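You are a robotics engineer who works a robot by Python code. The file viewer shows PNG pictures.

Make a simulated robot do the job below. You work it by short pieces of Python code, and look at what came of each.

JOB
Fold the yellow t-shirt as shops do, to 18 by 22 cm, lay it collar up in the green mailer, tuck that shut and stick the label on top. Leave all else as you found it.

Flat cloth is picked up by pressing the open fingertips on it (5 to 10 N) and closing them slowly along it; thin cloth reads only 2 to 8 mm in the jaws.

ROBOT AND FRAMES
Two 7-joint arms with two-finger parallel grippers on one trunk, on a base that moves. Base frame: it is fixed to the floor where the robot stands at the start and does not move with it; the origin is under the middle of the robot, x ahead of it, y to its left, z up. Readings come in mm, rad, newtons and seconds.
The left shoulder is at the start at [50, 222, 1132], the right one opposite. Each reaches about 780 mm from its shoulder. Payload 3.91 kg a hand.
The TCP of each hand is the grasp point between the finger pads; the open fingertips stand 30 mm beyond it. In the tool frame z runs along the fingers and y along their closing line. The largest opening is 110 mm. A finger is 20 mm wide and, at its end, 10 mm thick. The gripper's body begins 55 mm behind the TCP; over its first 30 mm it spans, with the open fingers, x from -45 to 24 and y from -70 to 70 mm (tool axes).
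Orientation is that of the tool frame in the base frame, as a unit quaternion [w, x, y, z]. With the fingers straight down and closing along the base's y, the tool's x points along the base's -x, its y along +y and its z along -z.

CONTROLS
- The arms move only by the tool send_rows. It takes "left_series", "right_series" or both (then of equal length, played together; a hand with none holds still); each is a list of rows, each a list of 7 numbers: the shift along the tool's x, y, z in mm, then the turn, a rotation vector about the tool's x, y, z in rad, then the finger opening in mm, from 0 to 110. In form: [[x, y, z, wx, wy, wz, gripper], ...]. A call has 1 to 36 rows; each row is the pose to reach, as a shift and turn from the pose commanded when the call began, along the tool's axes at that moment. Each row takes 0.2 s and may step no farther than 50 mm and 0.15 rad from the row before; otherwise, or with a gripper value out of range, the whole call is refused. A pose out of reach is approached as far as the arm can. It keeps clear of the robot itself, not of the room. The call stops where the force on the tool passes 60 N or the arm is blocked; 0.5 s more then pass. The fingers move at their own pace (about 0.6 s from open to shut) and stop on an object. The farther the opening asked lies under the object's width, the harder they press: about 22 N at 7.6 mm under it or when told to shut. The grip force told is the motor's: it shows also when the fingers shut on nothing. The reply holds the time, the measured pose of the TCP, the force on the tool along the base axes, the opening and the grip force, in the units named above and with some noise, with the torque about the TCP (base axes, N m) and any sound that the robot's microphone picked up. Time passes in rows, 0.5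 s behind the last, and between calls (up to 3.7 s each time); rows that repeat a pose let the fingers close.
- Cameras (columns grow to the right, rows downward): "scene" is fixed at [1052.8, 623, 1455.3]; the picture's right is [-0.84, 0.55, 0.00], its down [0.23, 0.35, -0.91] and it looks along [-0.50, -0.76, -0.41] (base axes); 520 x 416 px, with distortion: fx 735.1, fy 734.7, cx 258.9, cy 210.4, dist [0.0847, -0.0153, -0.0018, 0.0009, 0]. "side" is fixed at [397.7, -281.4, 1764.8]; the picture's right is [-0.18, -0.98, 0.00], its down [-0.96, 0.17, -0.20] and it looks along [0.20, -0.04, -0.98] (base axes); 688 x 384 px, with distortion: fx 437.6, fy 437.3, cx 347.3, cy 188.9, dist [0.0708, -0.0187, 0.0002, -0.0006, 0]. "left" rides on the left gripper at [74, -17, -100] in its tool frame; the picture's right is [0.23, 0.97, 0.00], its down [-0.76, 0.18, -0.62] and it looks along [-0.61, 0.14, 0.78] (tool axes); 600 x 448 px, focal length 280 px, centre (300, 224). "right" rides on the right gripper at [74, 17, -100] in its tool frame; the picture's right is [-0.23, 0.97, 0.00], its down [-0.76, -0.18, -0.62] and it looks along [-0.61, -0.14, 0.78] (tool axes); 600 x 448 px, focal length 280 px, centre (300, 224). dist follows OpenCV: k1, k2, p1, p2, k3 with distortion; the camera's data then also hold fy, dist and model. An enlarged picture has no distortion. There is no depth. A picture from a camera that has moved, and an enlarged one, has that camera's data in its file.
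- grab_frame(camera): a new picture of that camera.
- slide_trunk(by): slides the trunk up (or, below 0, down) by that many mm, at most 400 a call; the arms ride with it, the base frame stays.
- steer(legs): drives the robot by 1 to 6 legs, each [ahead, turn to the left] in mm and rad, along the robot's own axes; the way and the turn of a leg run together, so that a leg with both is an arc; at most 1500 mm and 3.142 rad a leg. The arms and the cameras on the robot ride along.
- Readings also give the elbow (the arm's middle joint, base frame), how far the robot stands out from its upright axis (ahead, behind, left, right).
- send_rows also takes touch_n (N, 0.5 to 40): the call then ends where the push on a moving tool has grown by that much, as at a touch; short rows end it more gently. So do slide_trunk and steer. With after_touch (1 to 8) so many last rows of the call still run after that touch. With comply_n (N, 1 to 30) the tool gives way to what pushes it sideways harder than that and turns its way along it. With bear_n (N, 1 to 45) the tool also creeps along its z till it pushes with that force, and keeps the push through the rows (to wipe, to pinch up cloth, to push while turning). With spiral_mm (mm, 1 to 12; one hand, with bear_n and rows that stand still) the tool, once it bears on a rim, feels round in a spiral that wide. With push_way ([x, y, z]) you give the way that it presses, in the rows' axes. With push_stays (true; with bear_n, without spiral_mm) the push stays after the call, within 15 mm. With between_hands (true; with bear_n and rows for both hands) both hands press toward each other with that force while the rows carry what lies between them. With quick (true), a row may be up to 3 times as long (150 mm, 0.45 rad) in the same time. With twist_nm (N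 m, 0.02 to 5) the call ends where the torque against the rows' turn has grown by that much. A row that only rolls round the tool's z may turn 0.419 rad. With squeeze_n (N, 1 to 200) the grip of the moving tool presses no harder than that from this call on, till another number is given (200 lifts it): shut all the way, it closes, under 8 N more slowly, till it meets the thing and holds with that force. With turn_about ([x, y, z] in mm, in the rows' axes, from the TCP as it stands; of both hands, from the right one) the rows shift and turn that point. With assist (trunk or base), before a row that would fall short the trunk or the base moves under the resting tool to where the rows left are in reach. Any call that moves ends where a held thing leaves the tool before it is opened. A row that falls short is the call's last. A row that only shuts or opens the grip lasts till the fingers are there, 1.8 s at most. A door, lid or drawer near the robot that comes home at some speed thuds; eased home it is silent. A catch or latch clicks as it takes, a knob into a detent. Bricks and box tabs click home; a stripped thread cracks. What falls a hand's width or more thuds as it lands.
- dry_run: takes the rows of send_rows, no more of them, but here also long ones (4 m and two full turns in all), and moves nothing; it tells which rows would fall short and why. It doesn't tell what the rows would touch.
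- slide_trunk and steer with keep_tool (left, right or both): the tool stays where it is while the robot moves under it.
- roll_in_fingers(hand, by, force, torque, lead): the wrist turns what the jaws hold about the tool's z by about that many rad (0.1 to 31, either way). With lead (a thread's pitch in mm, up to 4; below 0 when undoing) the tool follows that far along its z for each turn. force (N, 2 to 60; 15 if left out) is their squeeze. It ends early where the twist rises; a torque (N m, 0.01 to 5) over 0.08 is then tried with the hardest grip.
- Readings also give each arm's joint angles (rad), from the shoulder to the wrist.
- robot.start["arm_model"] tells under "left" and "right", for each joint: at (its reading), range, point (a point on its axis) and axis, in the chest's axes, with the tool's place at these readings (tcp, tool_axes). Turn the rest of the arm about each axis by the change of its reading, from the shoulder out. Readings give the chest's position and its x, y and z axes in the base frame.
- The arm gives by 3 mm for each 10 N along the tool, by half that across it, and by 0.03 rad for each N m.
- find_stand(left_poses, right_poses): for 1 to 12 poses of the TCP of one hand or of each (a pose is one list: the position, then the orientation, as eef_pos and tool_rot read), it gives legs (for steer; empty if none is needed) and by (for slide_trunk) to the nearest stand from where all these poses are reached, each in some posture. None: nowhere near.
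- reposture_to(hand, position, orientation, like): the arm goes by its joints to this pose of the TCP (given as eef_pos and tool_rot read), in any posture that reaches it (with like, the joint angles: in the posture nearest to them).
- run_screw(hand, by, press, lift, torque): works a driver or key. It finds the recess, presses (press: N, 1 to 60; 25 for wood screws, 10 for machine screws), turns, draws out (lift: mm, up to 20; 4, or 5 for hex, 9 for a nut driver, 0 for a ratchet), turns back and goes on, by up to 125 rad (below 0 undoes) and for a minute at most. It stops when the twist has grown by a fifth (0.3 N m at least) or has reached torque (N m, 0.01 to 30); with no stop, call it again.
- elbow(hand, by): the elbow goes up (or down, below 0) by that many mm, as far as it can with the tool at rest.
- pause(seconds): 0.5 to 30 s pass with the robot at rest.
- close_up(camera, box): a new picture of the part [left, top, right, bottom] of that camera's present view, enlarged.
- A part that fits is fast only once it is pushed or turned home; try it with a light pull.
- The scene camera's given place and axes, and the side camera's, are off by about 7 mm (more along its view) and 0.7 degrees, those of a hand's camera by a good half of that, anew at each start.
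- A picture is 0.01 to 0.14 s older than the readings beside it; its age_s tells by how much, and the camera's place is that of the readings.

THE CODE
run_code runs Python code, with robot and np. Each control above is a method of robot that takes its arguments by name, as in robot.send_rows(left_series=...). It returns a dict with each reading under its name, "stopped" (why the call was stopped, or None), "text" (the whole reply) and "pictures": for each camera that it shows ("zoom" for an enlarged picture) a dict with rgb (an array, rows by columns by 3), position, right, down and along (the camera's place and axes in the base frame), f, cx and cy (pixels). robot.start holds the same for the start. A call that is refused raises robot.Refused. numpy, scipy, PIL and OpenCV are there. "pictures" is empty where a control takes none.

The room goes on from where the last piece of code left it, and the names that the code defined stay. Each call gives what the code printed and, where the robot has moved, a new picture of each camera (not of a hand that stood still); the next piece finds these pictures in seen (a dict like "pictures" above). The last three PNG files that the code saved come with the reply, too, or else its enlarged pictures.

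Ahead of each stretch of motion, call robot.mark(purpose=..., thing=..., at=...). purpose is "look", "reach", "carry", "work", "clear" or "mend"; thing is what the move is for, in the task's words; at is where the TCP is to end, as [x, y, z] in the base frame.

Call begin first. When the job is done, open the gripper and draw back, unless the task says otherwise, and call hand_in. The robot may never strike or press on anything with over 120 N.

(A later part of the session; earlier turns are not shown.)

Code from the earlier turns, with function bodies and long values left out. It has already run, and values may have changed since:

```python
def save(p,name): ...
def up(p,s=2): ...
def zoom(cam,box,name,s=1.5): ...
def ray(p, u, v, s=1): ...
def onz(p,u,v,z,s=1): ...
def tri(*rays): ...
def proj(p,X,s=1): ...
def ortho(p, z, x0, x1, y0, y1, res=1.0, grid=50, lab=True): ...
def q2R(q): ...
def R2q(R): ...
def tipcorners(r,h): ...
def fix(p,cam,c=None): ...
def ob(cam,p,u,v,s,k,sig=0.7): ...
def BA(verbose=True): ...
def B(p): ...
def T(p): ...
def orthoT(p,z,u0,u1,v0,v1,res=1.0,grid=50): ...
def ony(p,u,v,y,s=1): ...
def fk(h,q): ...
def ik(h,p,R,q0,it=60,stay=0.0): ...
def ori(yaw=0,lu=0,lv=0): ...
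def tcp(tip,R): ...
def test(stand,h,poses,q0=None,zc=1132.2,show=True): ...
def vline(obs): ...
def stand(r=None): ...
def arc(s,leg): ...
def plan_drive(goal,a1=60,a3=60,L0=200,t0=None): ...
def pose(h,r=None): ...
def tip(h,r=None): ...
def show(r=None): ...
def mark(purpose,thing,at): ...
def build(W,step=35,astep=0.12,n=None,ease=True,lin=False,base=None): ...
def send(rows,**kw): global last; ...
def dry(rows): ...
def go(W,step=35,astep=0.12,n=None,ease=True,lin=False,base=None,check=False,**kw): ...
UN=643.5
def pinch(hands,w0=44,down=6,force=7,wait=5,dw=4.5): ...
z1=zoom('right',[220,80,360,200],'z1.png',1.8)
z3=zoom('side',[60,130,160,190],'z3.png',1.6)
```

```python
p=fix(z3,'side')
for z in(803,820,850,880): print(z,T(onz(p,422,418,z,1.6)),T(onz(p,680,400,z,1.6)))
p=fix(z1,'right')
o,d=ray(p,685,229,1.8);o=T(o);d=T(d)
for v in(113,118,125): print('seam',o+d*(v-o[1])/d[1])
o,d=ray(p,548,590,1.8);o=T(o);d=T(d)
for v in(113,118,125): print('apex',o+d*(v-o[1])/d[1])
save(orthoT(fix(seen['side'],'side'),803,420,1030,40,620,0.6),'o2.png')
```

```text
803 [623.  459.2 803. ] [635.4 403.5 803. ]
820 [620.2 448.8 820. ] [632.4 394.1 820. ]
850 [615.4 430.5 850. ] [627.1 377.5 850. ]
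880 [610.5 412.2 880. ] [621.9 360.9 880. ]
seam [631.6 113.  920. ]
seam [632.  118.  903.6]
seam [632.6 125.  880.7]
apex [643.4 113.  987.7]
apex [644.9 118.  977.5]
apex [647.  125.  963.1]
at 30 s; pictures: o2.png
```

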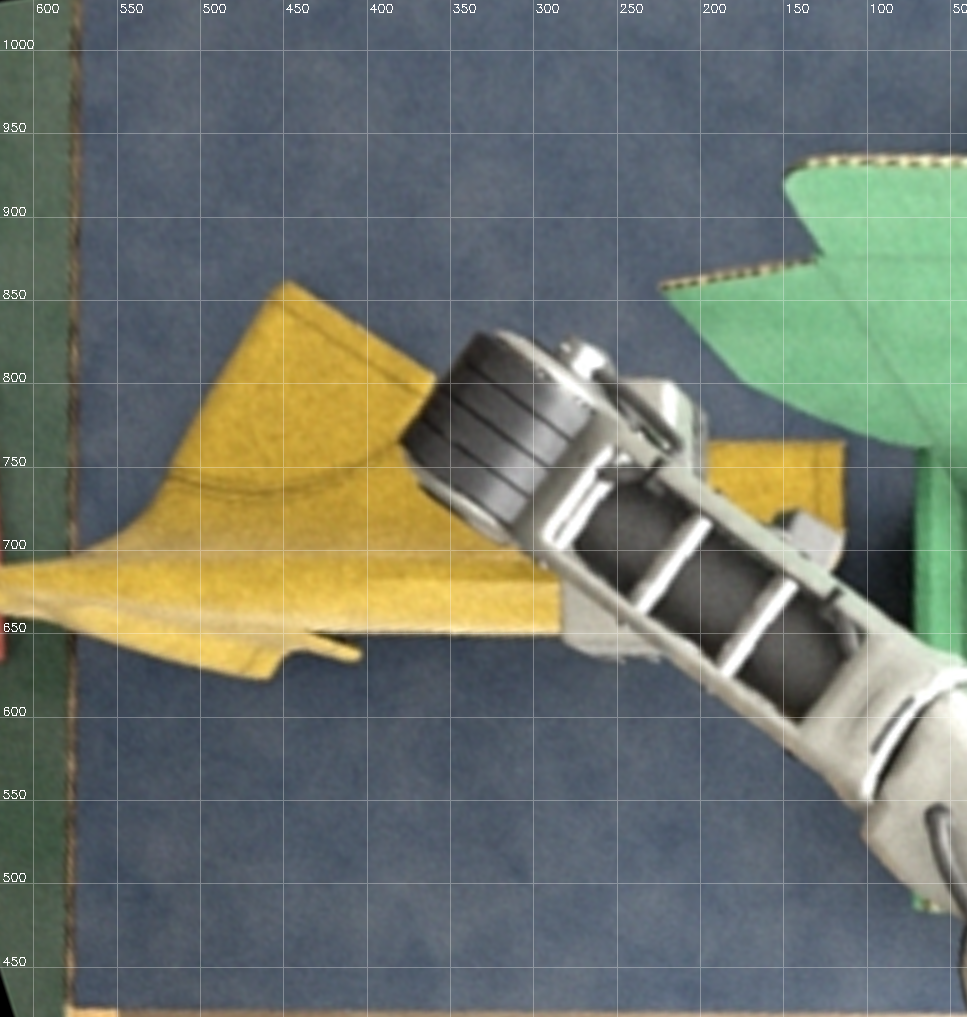

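```python
path=[(682,973,-22),(650,953,-25),(600,920,-25),(550,880,-25),(508,838,-25),(482,813,-25)]
W={'left':[((u,515,z),ori(90,l),0) for u,z,l in path],'right':[((u,131,z),ori(90,l),0) for u,z,l in path]}
r=go(W,step=20,astep=0.1,check=True)
if 'every row is in reach' in r['text']:
    mark('work','yellow t-shirt',(470,515,840))
    go(W,step=20,astep=0.1)
    save(orthoT(fix(robot.close_up(camera='side',box=[15,40,285,270])['pictures']['zoom'],'side'),803,400,900,40,620,0.5),'o2.png')
    z1=zoom('right',[120,60,420,260],'z1.png',1.8)
```

```text
rows 19
DRY every row is in reach
rows 19
t 34.0 stopped None stand [137.6 238.    1. ] chest z 1132.8
  left tip [481.1 514.2 813.5] z [0.42, -0.0, -0.91] x [-0.0, -1.0, 0.0] w 4.3 gf 21.5 F [-0.1 -1.1  0.3] elbow [ 261.1  749.9 1121. ] q [1.55, 1.35, -2.12, 2.43, -2.48, 1.07, -0.24]
  right tip [482.3 131.4 814. ] z [0.42, 0.0, -0.91] x [0.0, -1.0, -0.0] w 4.1 gf 7.1 F [3.2 1.4 1.4] elbow [ 462.8 -109.3 1156. ] q [1.7, 0.51, -2.24, 2.38, 0.77, -1.27, 0.53]
   ["left joints allow a turn about the tool's z of: [2.793, -3.316]", "right joints allow a turn about the tool's z of: [4.014, -3.84]"]
at 34 s; pictures: scene, right, left, side, o2.png, z1.png
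```

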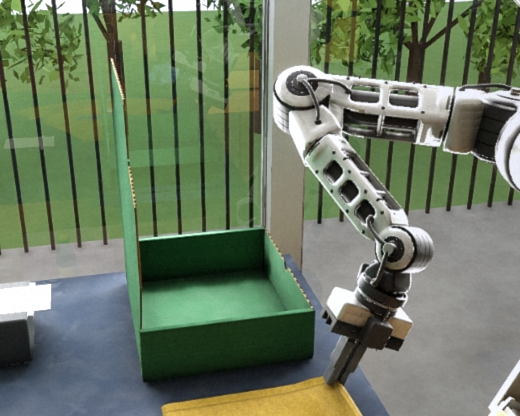

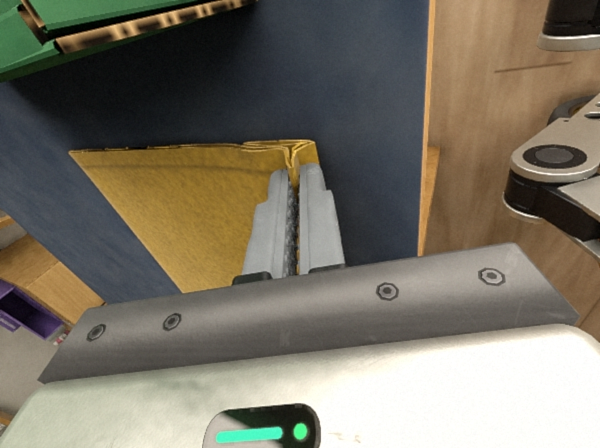

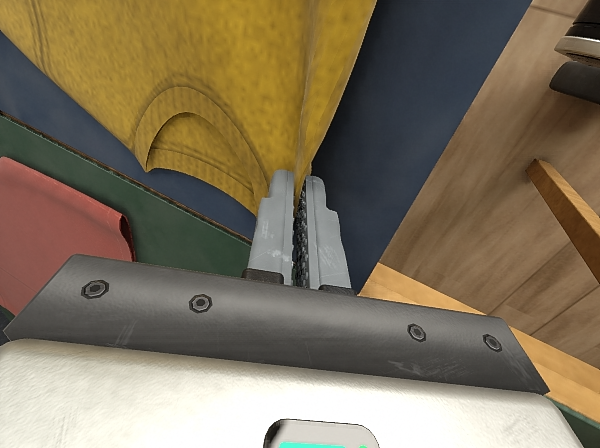

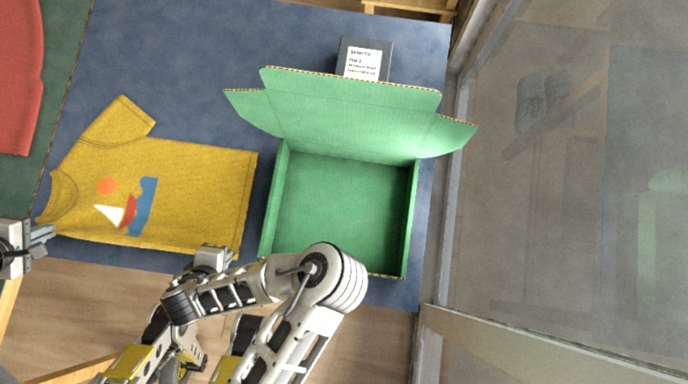

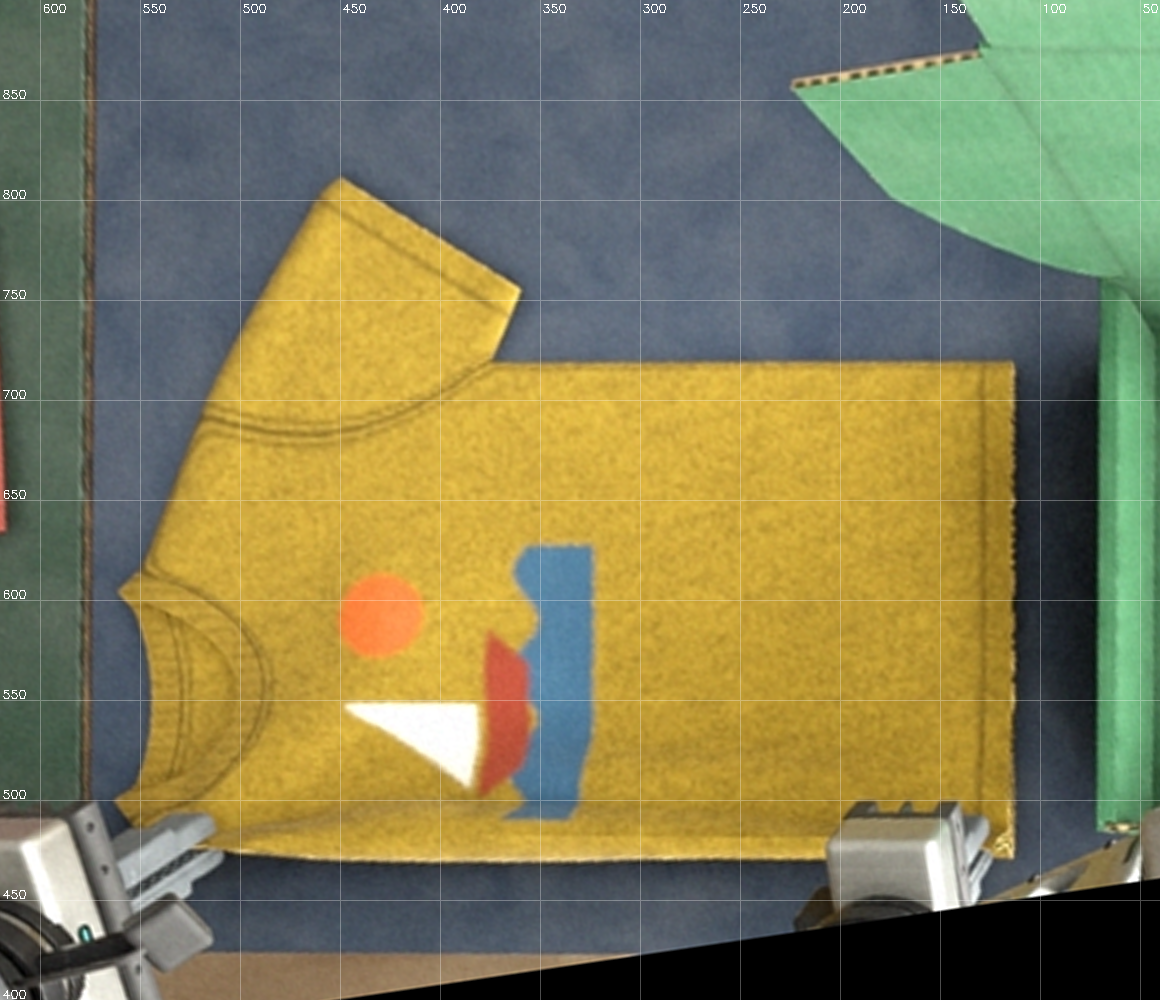

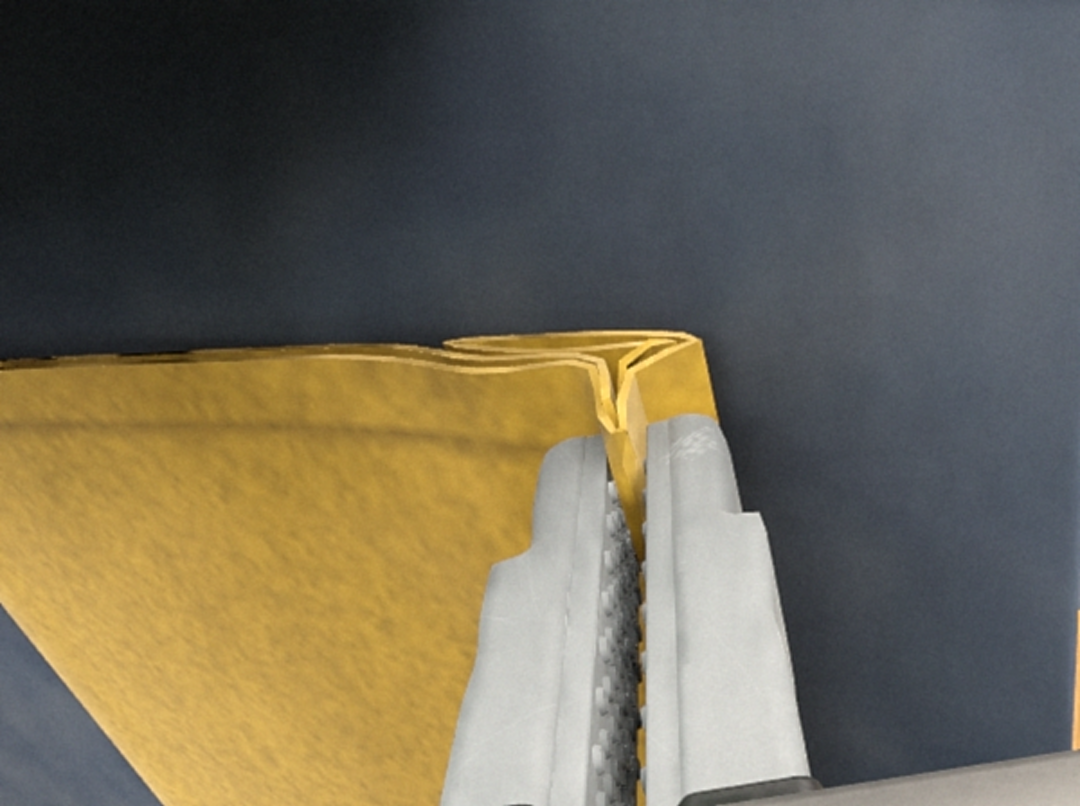

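```python
z1=zoom('left',[120,0,420,225],'z1.png',1.8)
z2=zoom('side',[25,160,245,265],'z2.png',1.9)
z3=zoom('scene',[240,350,380,416],'z3.png',2)
```

```text
at 34 s; pictures: z1.png, z2.png, z3.png
```

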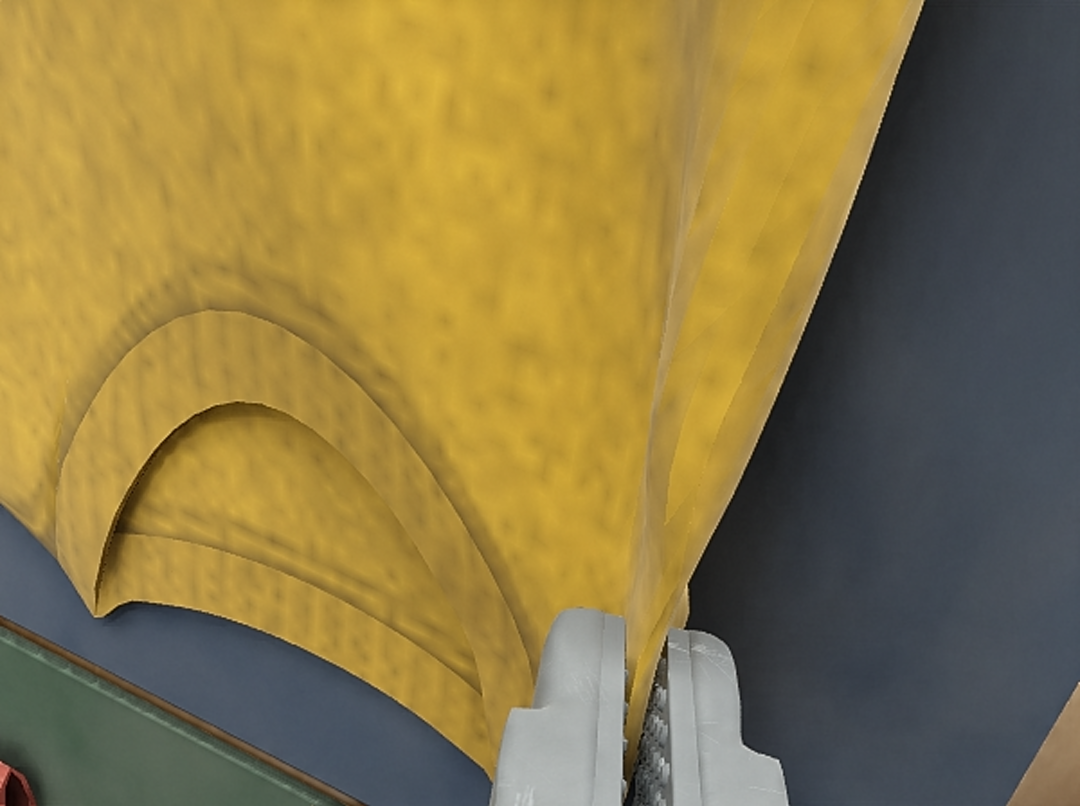

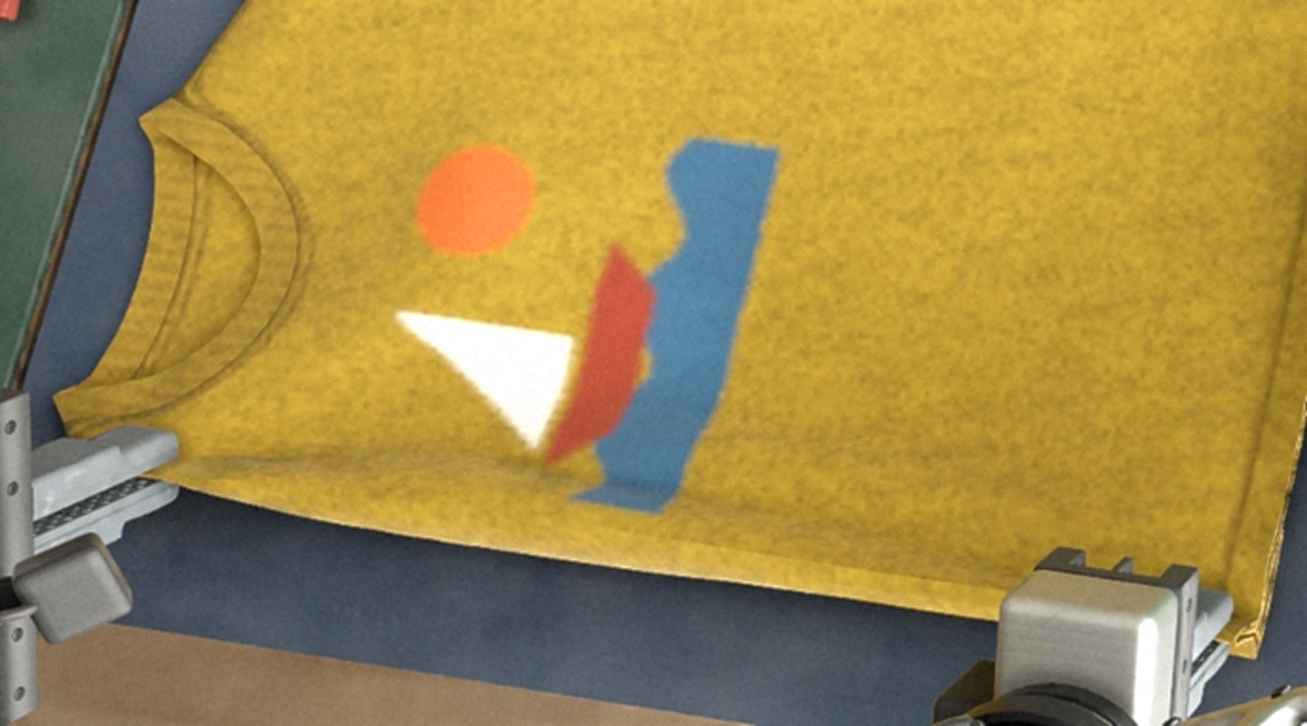

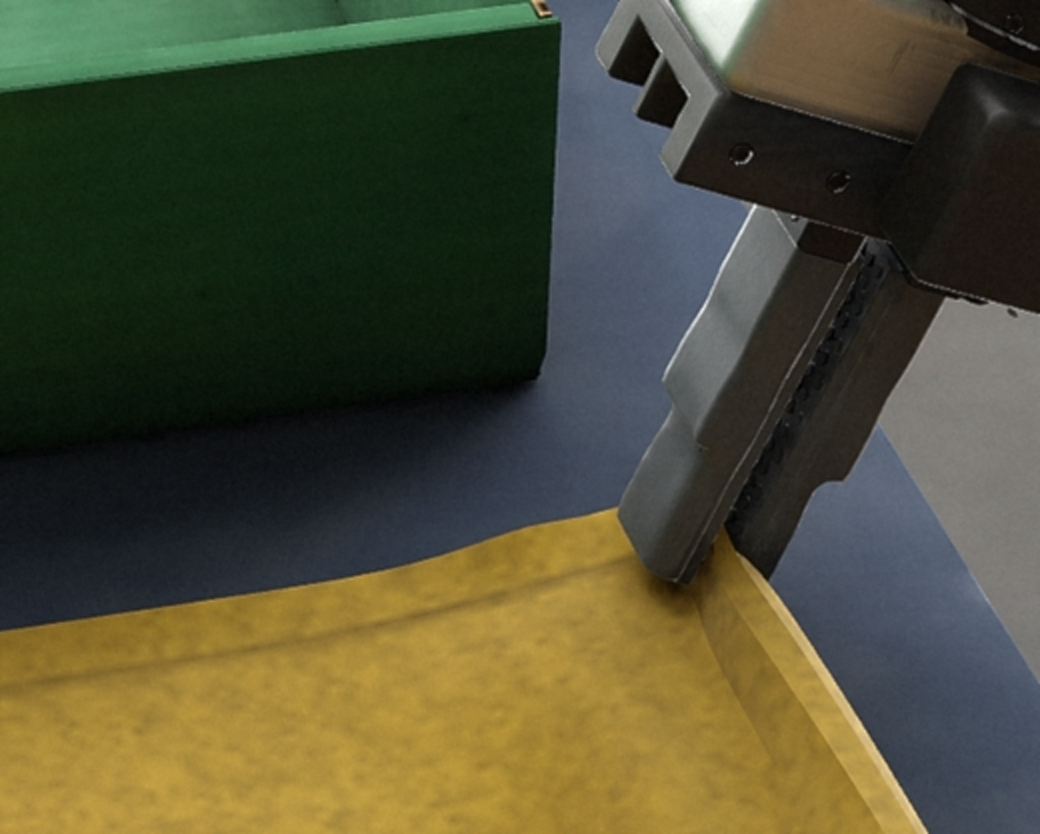

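```python
path=[(468,816,-21),(455,813,-17)]
W={'left':[((u,516,z),ori(90,l),0) for u,z,l in path],'right':[((u,130.5,z),ori(90,l),0) for u,z,l in path]}
r=go(W,step=8,astep=0.05,check=True)
if 'every row is in reach' in r['text']:
    mark('work','yellow t-shirt',(446,516,842))
    go(W,step=8,astep=0.05)
    save(orthoT(fix(robot.close_up(camera='side',box=[15,40,285,280])['pictures']['zoom'],'side'),803,400,900,40,620,0.5),'o2.png')
    z1=zoom('right',[120,60,420,260],'z1.png',1.8)
```

```text
rows 6
DRY every row is in reach
rows 6
t 35.7 stopped None stand [137.6 238.    1. ] chest z 1132.9
  left tip [455.8 515.9 812.6] z [0.29, 0.0, -0.96] x [0.0, -1.0, -0.0] w 4.3 gf 21.7 F [-0.5 -1.3 -0.3] elbow [ 258.6  751.1 1124. ] q [1.58, 1.36, -2.1, 2.44, -2.27, 1.13, -0.33]
  right tip [454.5 130.6 812.2] z [0.3, -0.0, -0.96] x [-0.0, -1.0, 0.0] w 4.1 gf 7.4 F [1.5 2.2 0.2] elbow [ 460.9 -113.1 1158. ] q [1.71, 0.53, -2.21, 2.39, 0.92, -1.23, 0.48]
   ["left joints allow a turn about the tool's z of: [2.793, -3.316]", "right joints allow a turn about the tool's z of: [3.316, -3.84]"]
at 36 s; pictures: scene, right, left, side, o2.png, z1.png
```

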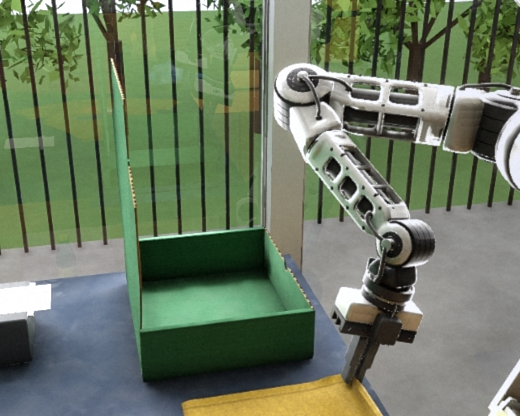

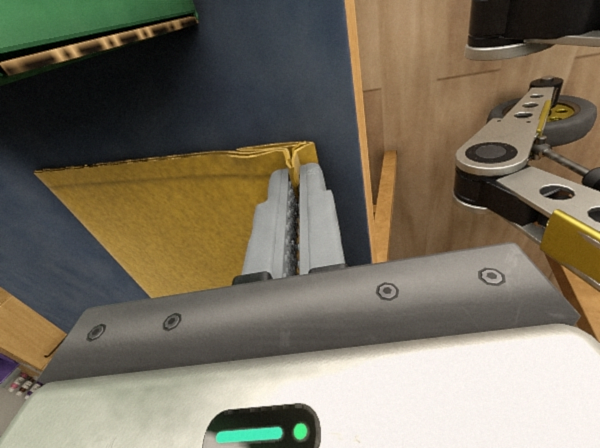

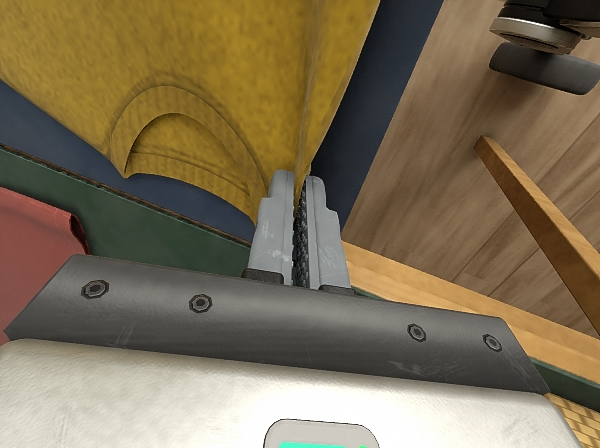

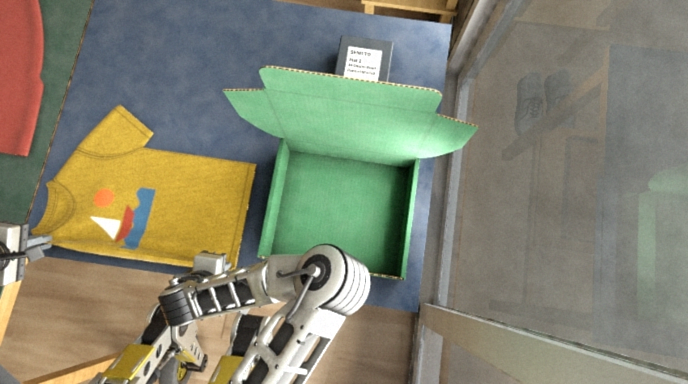

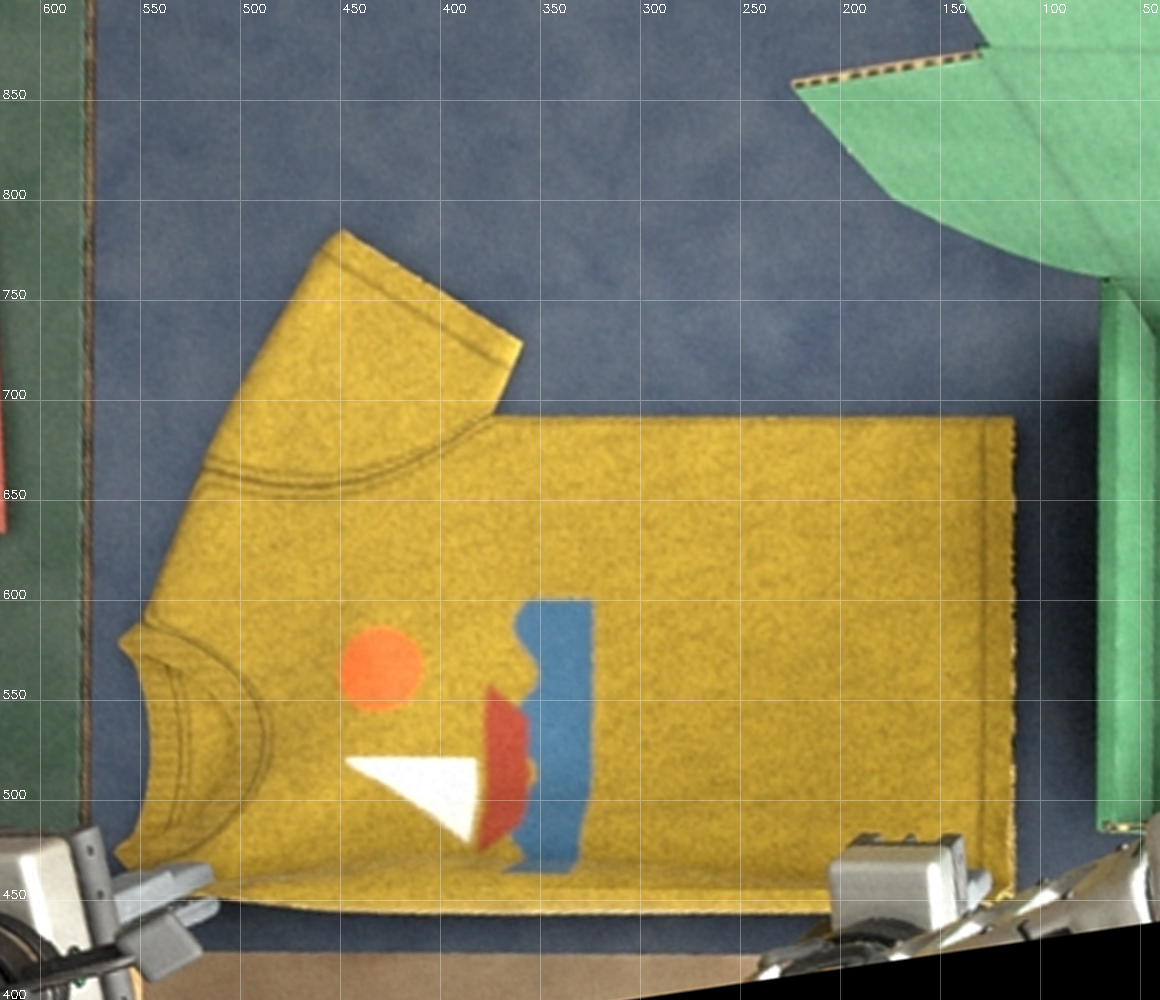

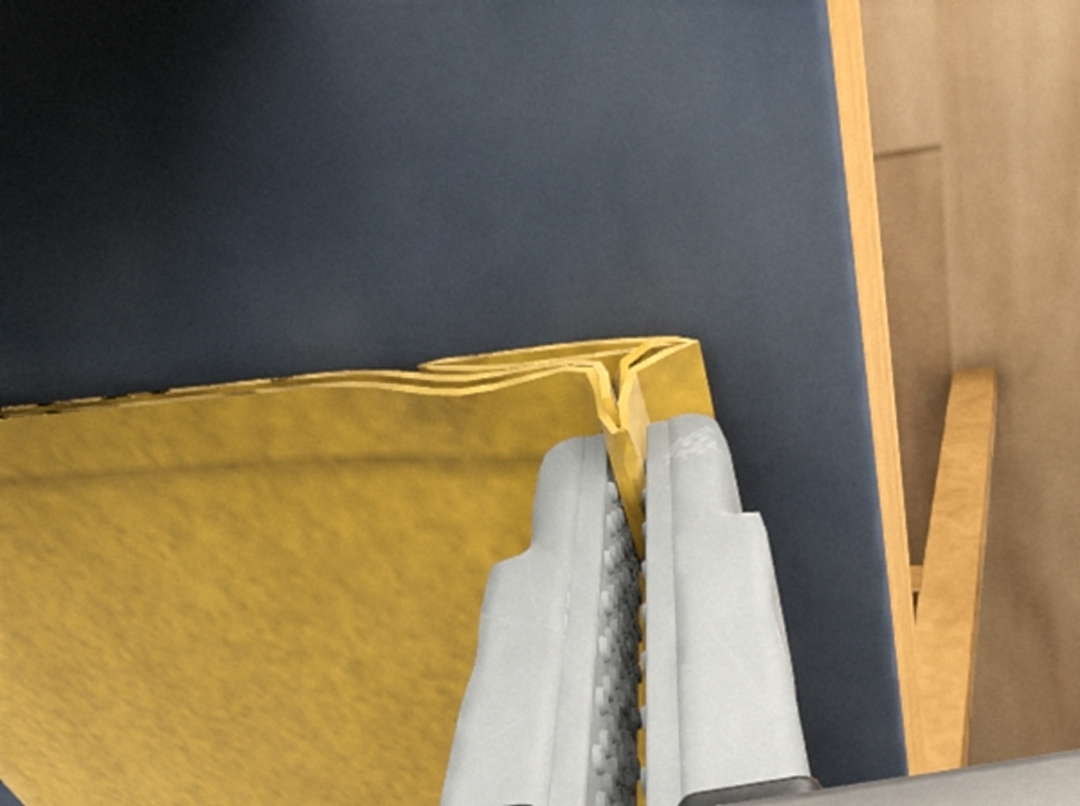

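```python
mark('clear','yellow t-shirt',(446,516,842))
rows=[[0,0,0,0,0,0,w] for w in(14,26,36)]
send({'left_series':[[0,0,-1.0*(i+1),0,0,0,r[6]] for i,r in enumerate(rows)],'right_series':[[0,0,-1.0*(i+1),0,0,0,r[6]] for i,r in enumerate(rows)]})
save(orthoT(fix(robot.close_up(camera='side',box=[15,40,285,280])['pictures']['zoom'],'side'),803,400,900,40,620,0.5),'o2.png')
z1=zoom('right',[150,80,390,240],'z1.png',1.8)
z2=zoom('left',[150,40,420,240],'z2.png',1.8)
```

```text
t 36.8 stopped None stand [137.6 238.    1. ] chest z 1132.9
  left tip [454.7 516.4 815.7] z [0.29, 0.0, -0.96] x [0.0, -1.0, -0.0] w 36.5 gf 0.1 F [-0.4 -0.  -0.3] elbow [ 255.4  751.1 1124. ] q [1.59, 1.37, -2.1, 2.44, -2.26, 1.14, -0.34]
  right tip [454.2 130.3 815.3] z [0.3, -0.0, -0.96] x [-0.0, -1.0, 0.0] w 36.0 gf 0.1 F [ 1.9  1.3 -0.8] elbow [ 460.3 -114.4 1160. ] q [1.72, 0.53, -2.2, 2.4, 0.93, -1.23, 0.48]
   ["left joints allow a turn about the tool's z of: [2.618, -3.316]", "right joints allow a turn about the tool's z of: [3.316, -3.84]"]
at 37 s; pictures: scene, right, left, side, o2.png, z1.png, z2.png
```

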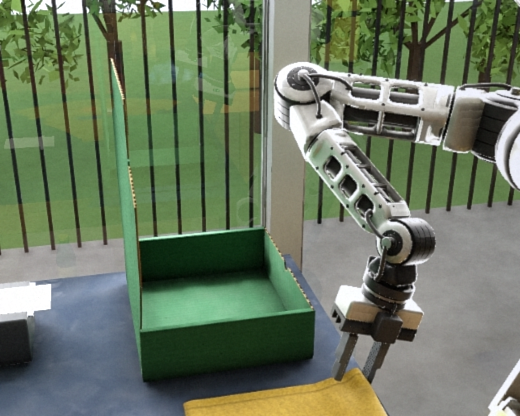

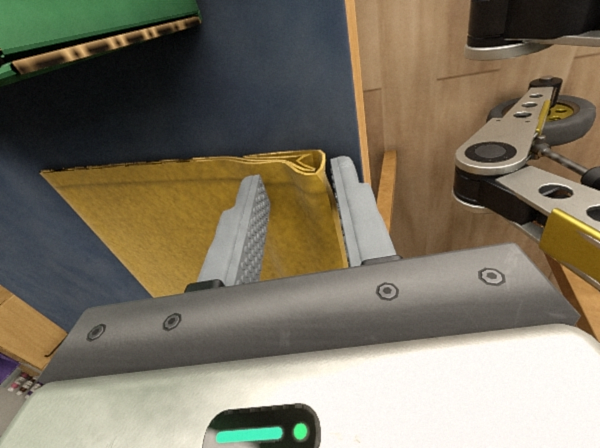

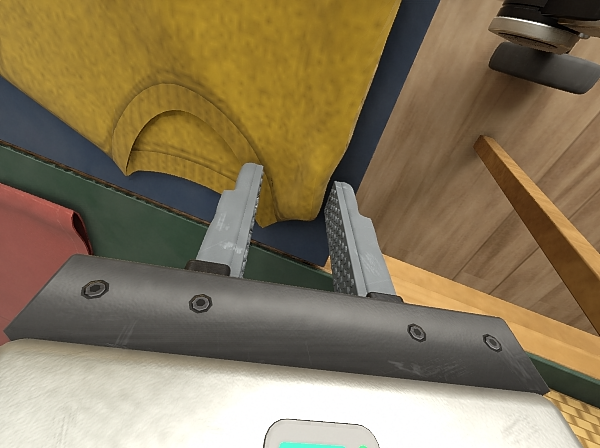

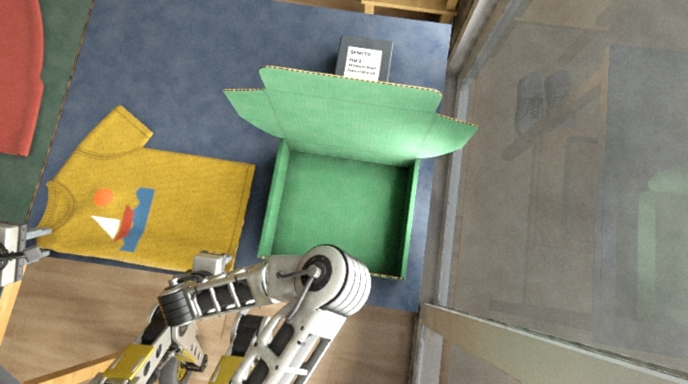

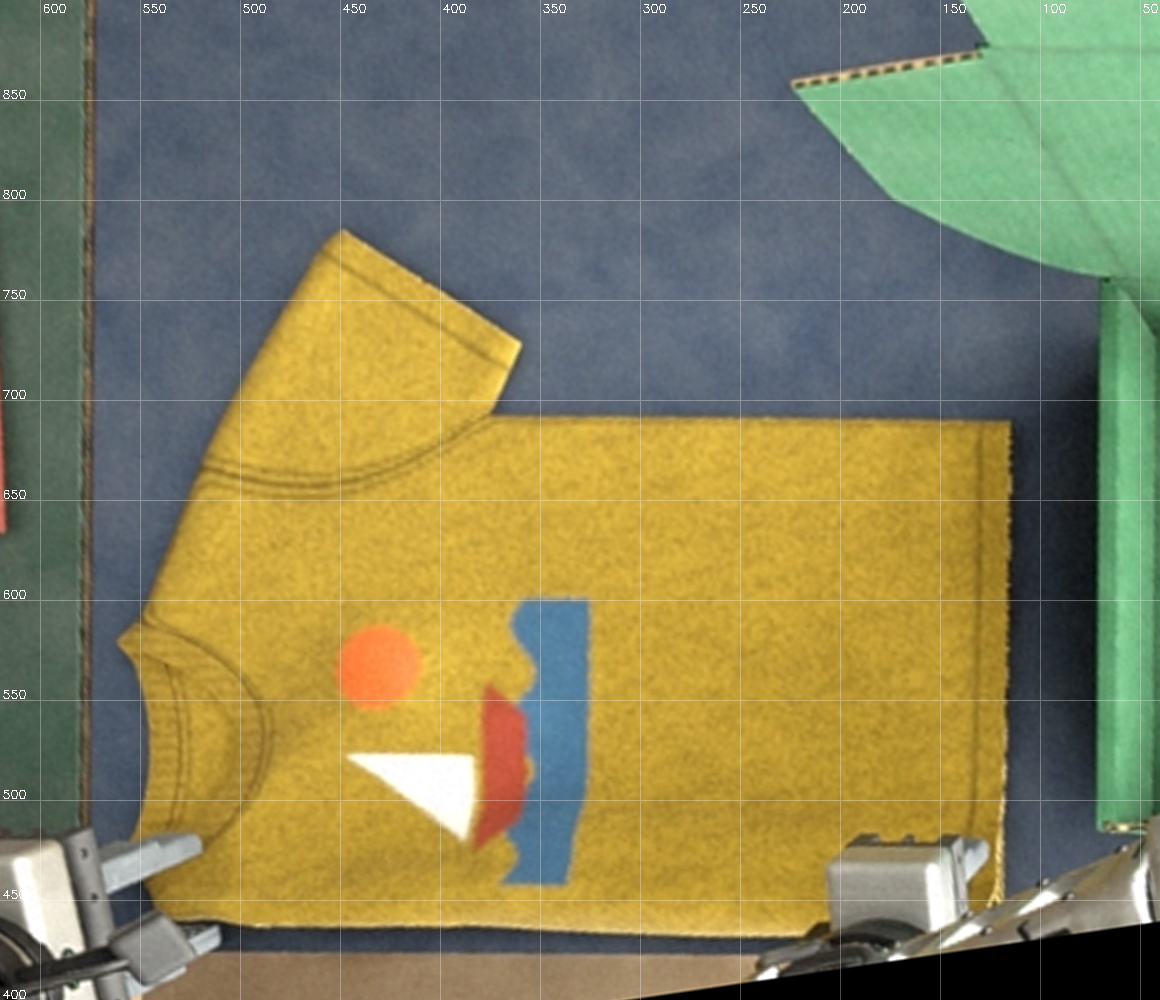

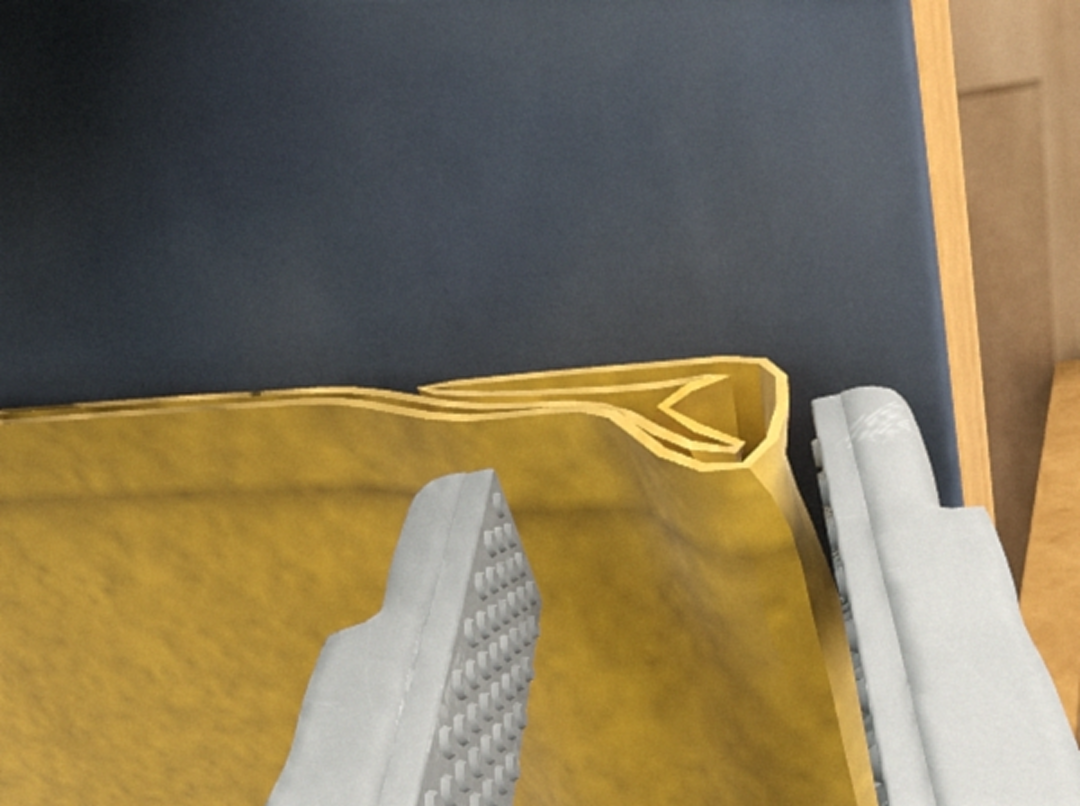

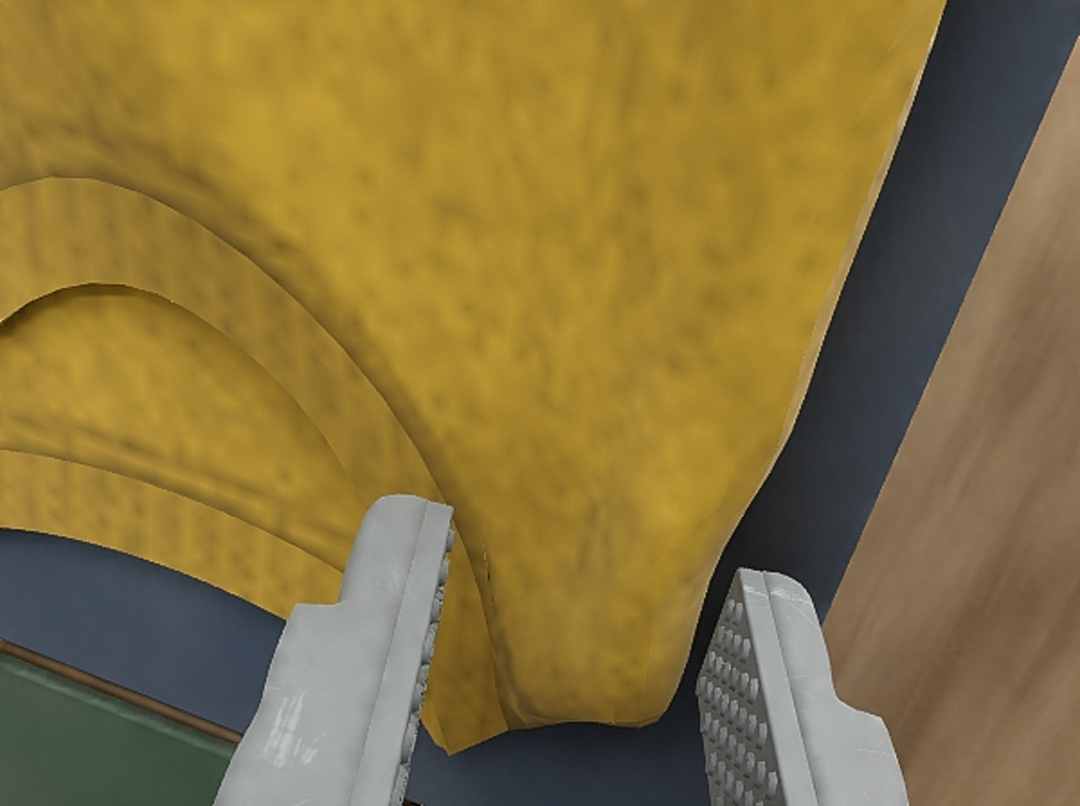

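```python
UF=616
W={h:[((452,v0,842),ori(90,-14),44),((530,(v0+v)/2,862),ori(90,-7),44),((UF-6,v,838),ori(90),44),((UF,v,813),ori(90),44)] for h,v0,v in(('left',516,514),('right',130.5,135))}
r=go(W,step=28,check=True)
if 'every row is in reach' in r['text']:
    mark('reach','yellow t-shirt',(UF,514,833))
    go(W,step=28)
    save(orthoT(fix(robot.close_up(camera='side',box=[15,40,285,280])['pictures']['zoom'],'side'),803,400,900,40,620,0.5),'o2.png')
```

```text
rows 10
DRY every row is in reach
rows 10
t 39.2 stopped None stand [137.6 238.    1. ] chest z 1132.9
  left tip [615.8 513.8 813. ] z [-0.0, 0.0, -1.0] x [-0.0, -1.0, -0.0] w 44.4 gf 0.2 F [-1.4  0.  -0.7] elbow [ 396.2  673.7 1131. ] q [1.59, 0.83, -1.94, 1.56, -1.55, 1.23, -0.87]
  right tip [615.2 135.3 811.9] z [-0.0, -0.0, -1.0] x [0.01, -1.0, 0.0] w 44.2 gf 0.1 F [ 1.4  1.2 -0.9] elbow [ 473.   -86.7 1148. ] q [1.66, 0.44, -2.04, 1.53, 1.68, -1.15, -0.5]
   ["left joints allow a turn about the tool's z of: [2.094, -3.84]", "right joints allow a turn about the tool's z of: [3.665, -2.443]"]
at 39 s; pictures: scene, right, left, side, o2.png
```

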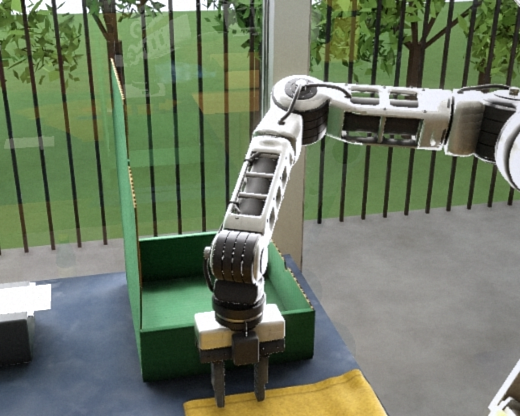

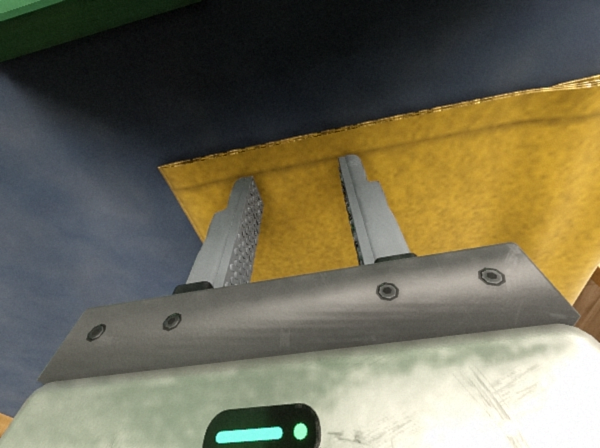

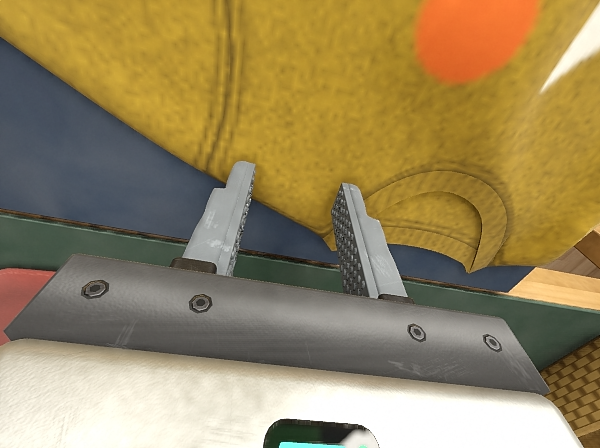

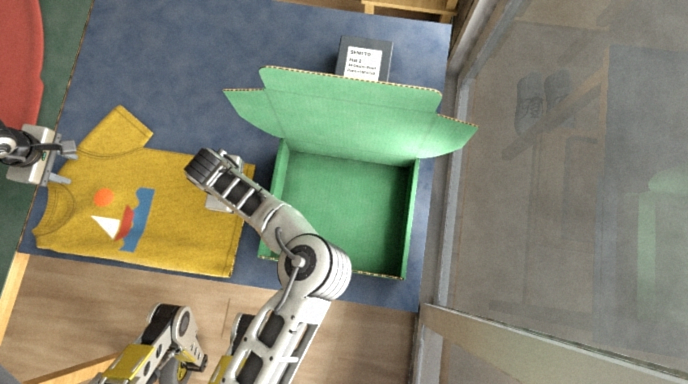

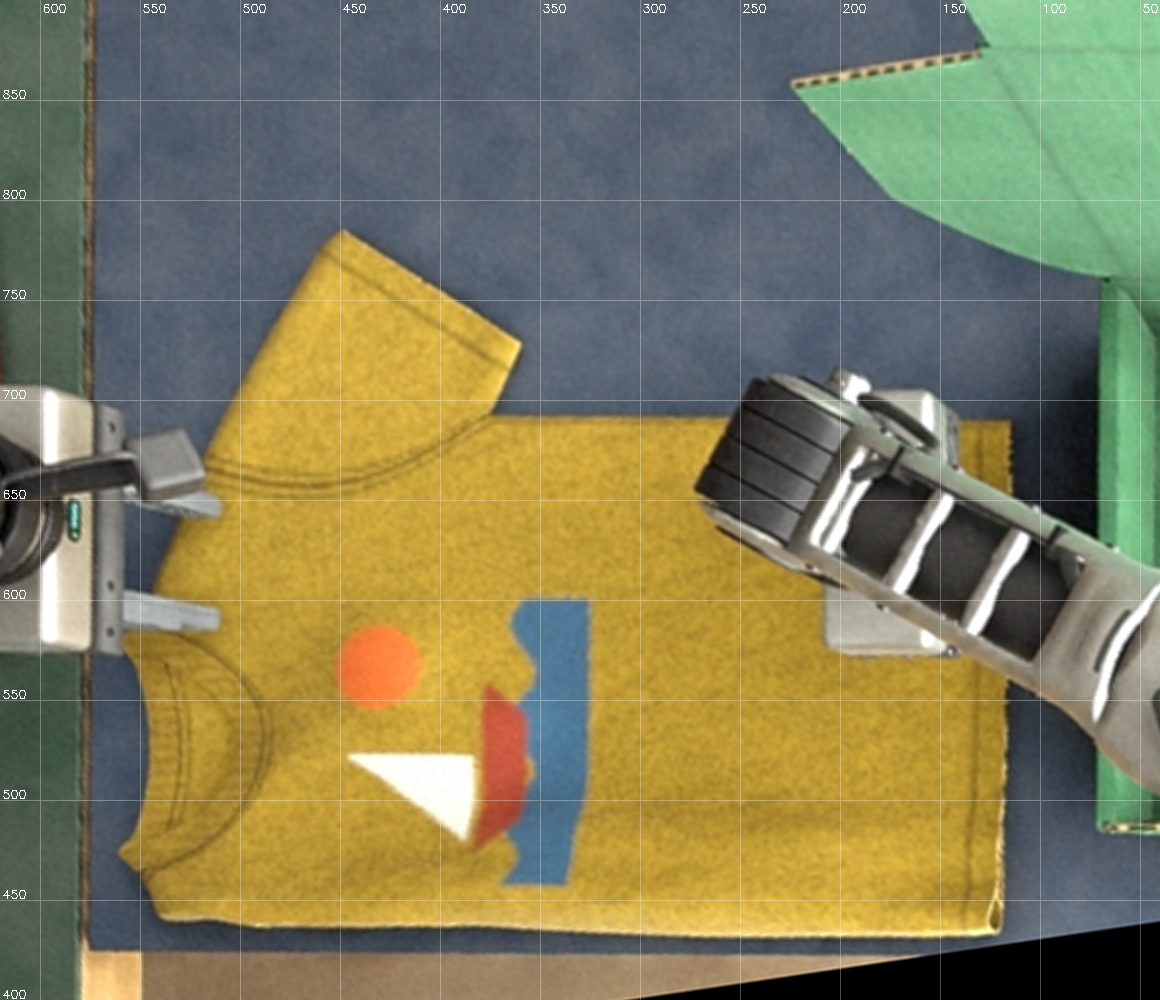

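```python
def pinch_rows(w0=44,down=7,wait=3,dw=4.5,y0=0,x0=0,side=0,wend=4):
    rows=[[x0/2,y0/2,down/2,0,0,0,w0],[x0,y0,down,0,0,0,w0]]+[[x0,y0,down,0,0,0,w0]]*wait
    w=w0
    while w>0:
        w=max(0,w-dw) if w-dw>3 else 0; rows.append([x0,y0+side*(w0-max(w,wend))/2,down,0,0,0,w])
    rows.append(rows[-1]); return rows
mark('work','yellow t-shirt',(UF-20,514,832))
send({'left_series':pinch_rows(y0=-2,side=1),'right_series':pinch_rows(y0=2,side=1)},bear_n=7)
save(orthoT(fix(robot.close_up(camera='side',box=[15,40,285,280])['pictures']['zoom'],'side'),803,400,900,40,620,0.5),'o2.png')
```

```text
t 47.4 stopped None stand [137.6 238.    1. ] chest z 1132.9
  left tip [598.9 512.7 802.4] z [0.01, -0.0, -1.0] x [-0.0, -1.0, 0.0] w 4.3 gf 6.1 F [ 0.1 -1.   5.7] elbow [ 387.3  681.2 1126. ] q [1.57, 0.87, -1.94, 1.64, -1.6, 1.2, -0.82]
  right tip [595.1 136.1 802.7] z [0.0, -0.0, -1.0] x [0.01, -1.0, 0.0] w 3.6 gf 21.8 F [ 2.2 -1.2  7.4] elbow [ 470.9  -92.8 1145. ] q [1.65, 0.46, -2.05, 1.62, 1.62, -1.13, -0.42]
   ["left joints allow a turn about the tool's z of: [2.094, -3.84]", "right joints allow a turn about the tool's z of: [3.491, -2.443]"]
at 47 s; pictures: scene, right, left, side, o2.png
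```

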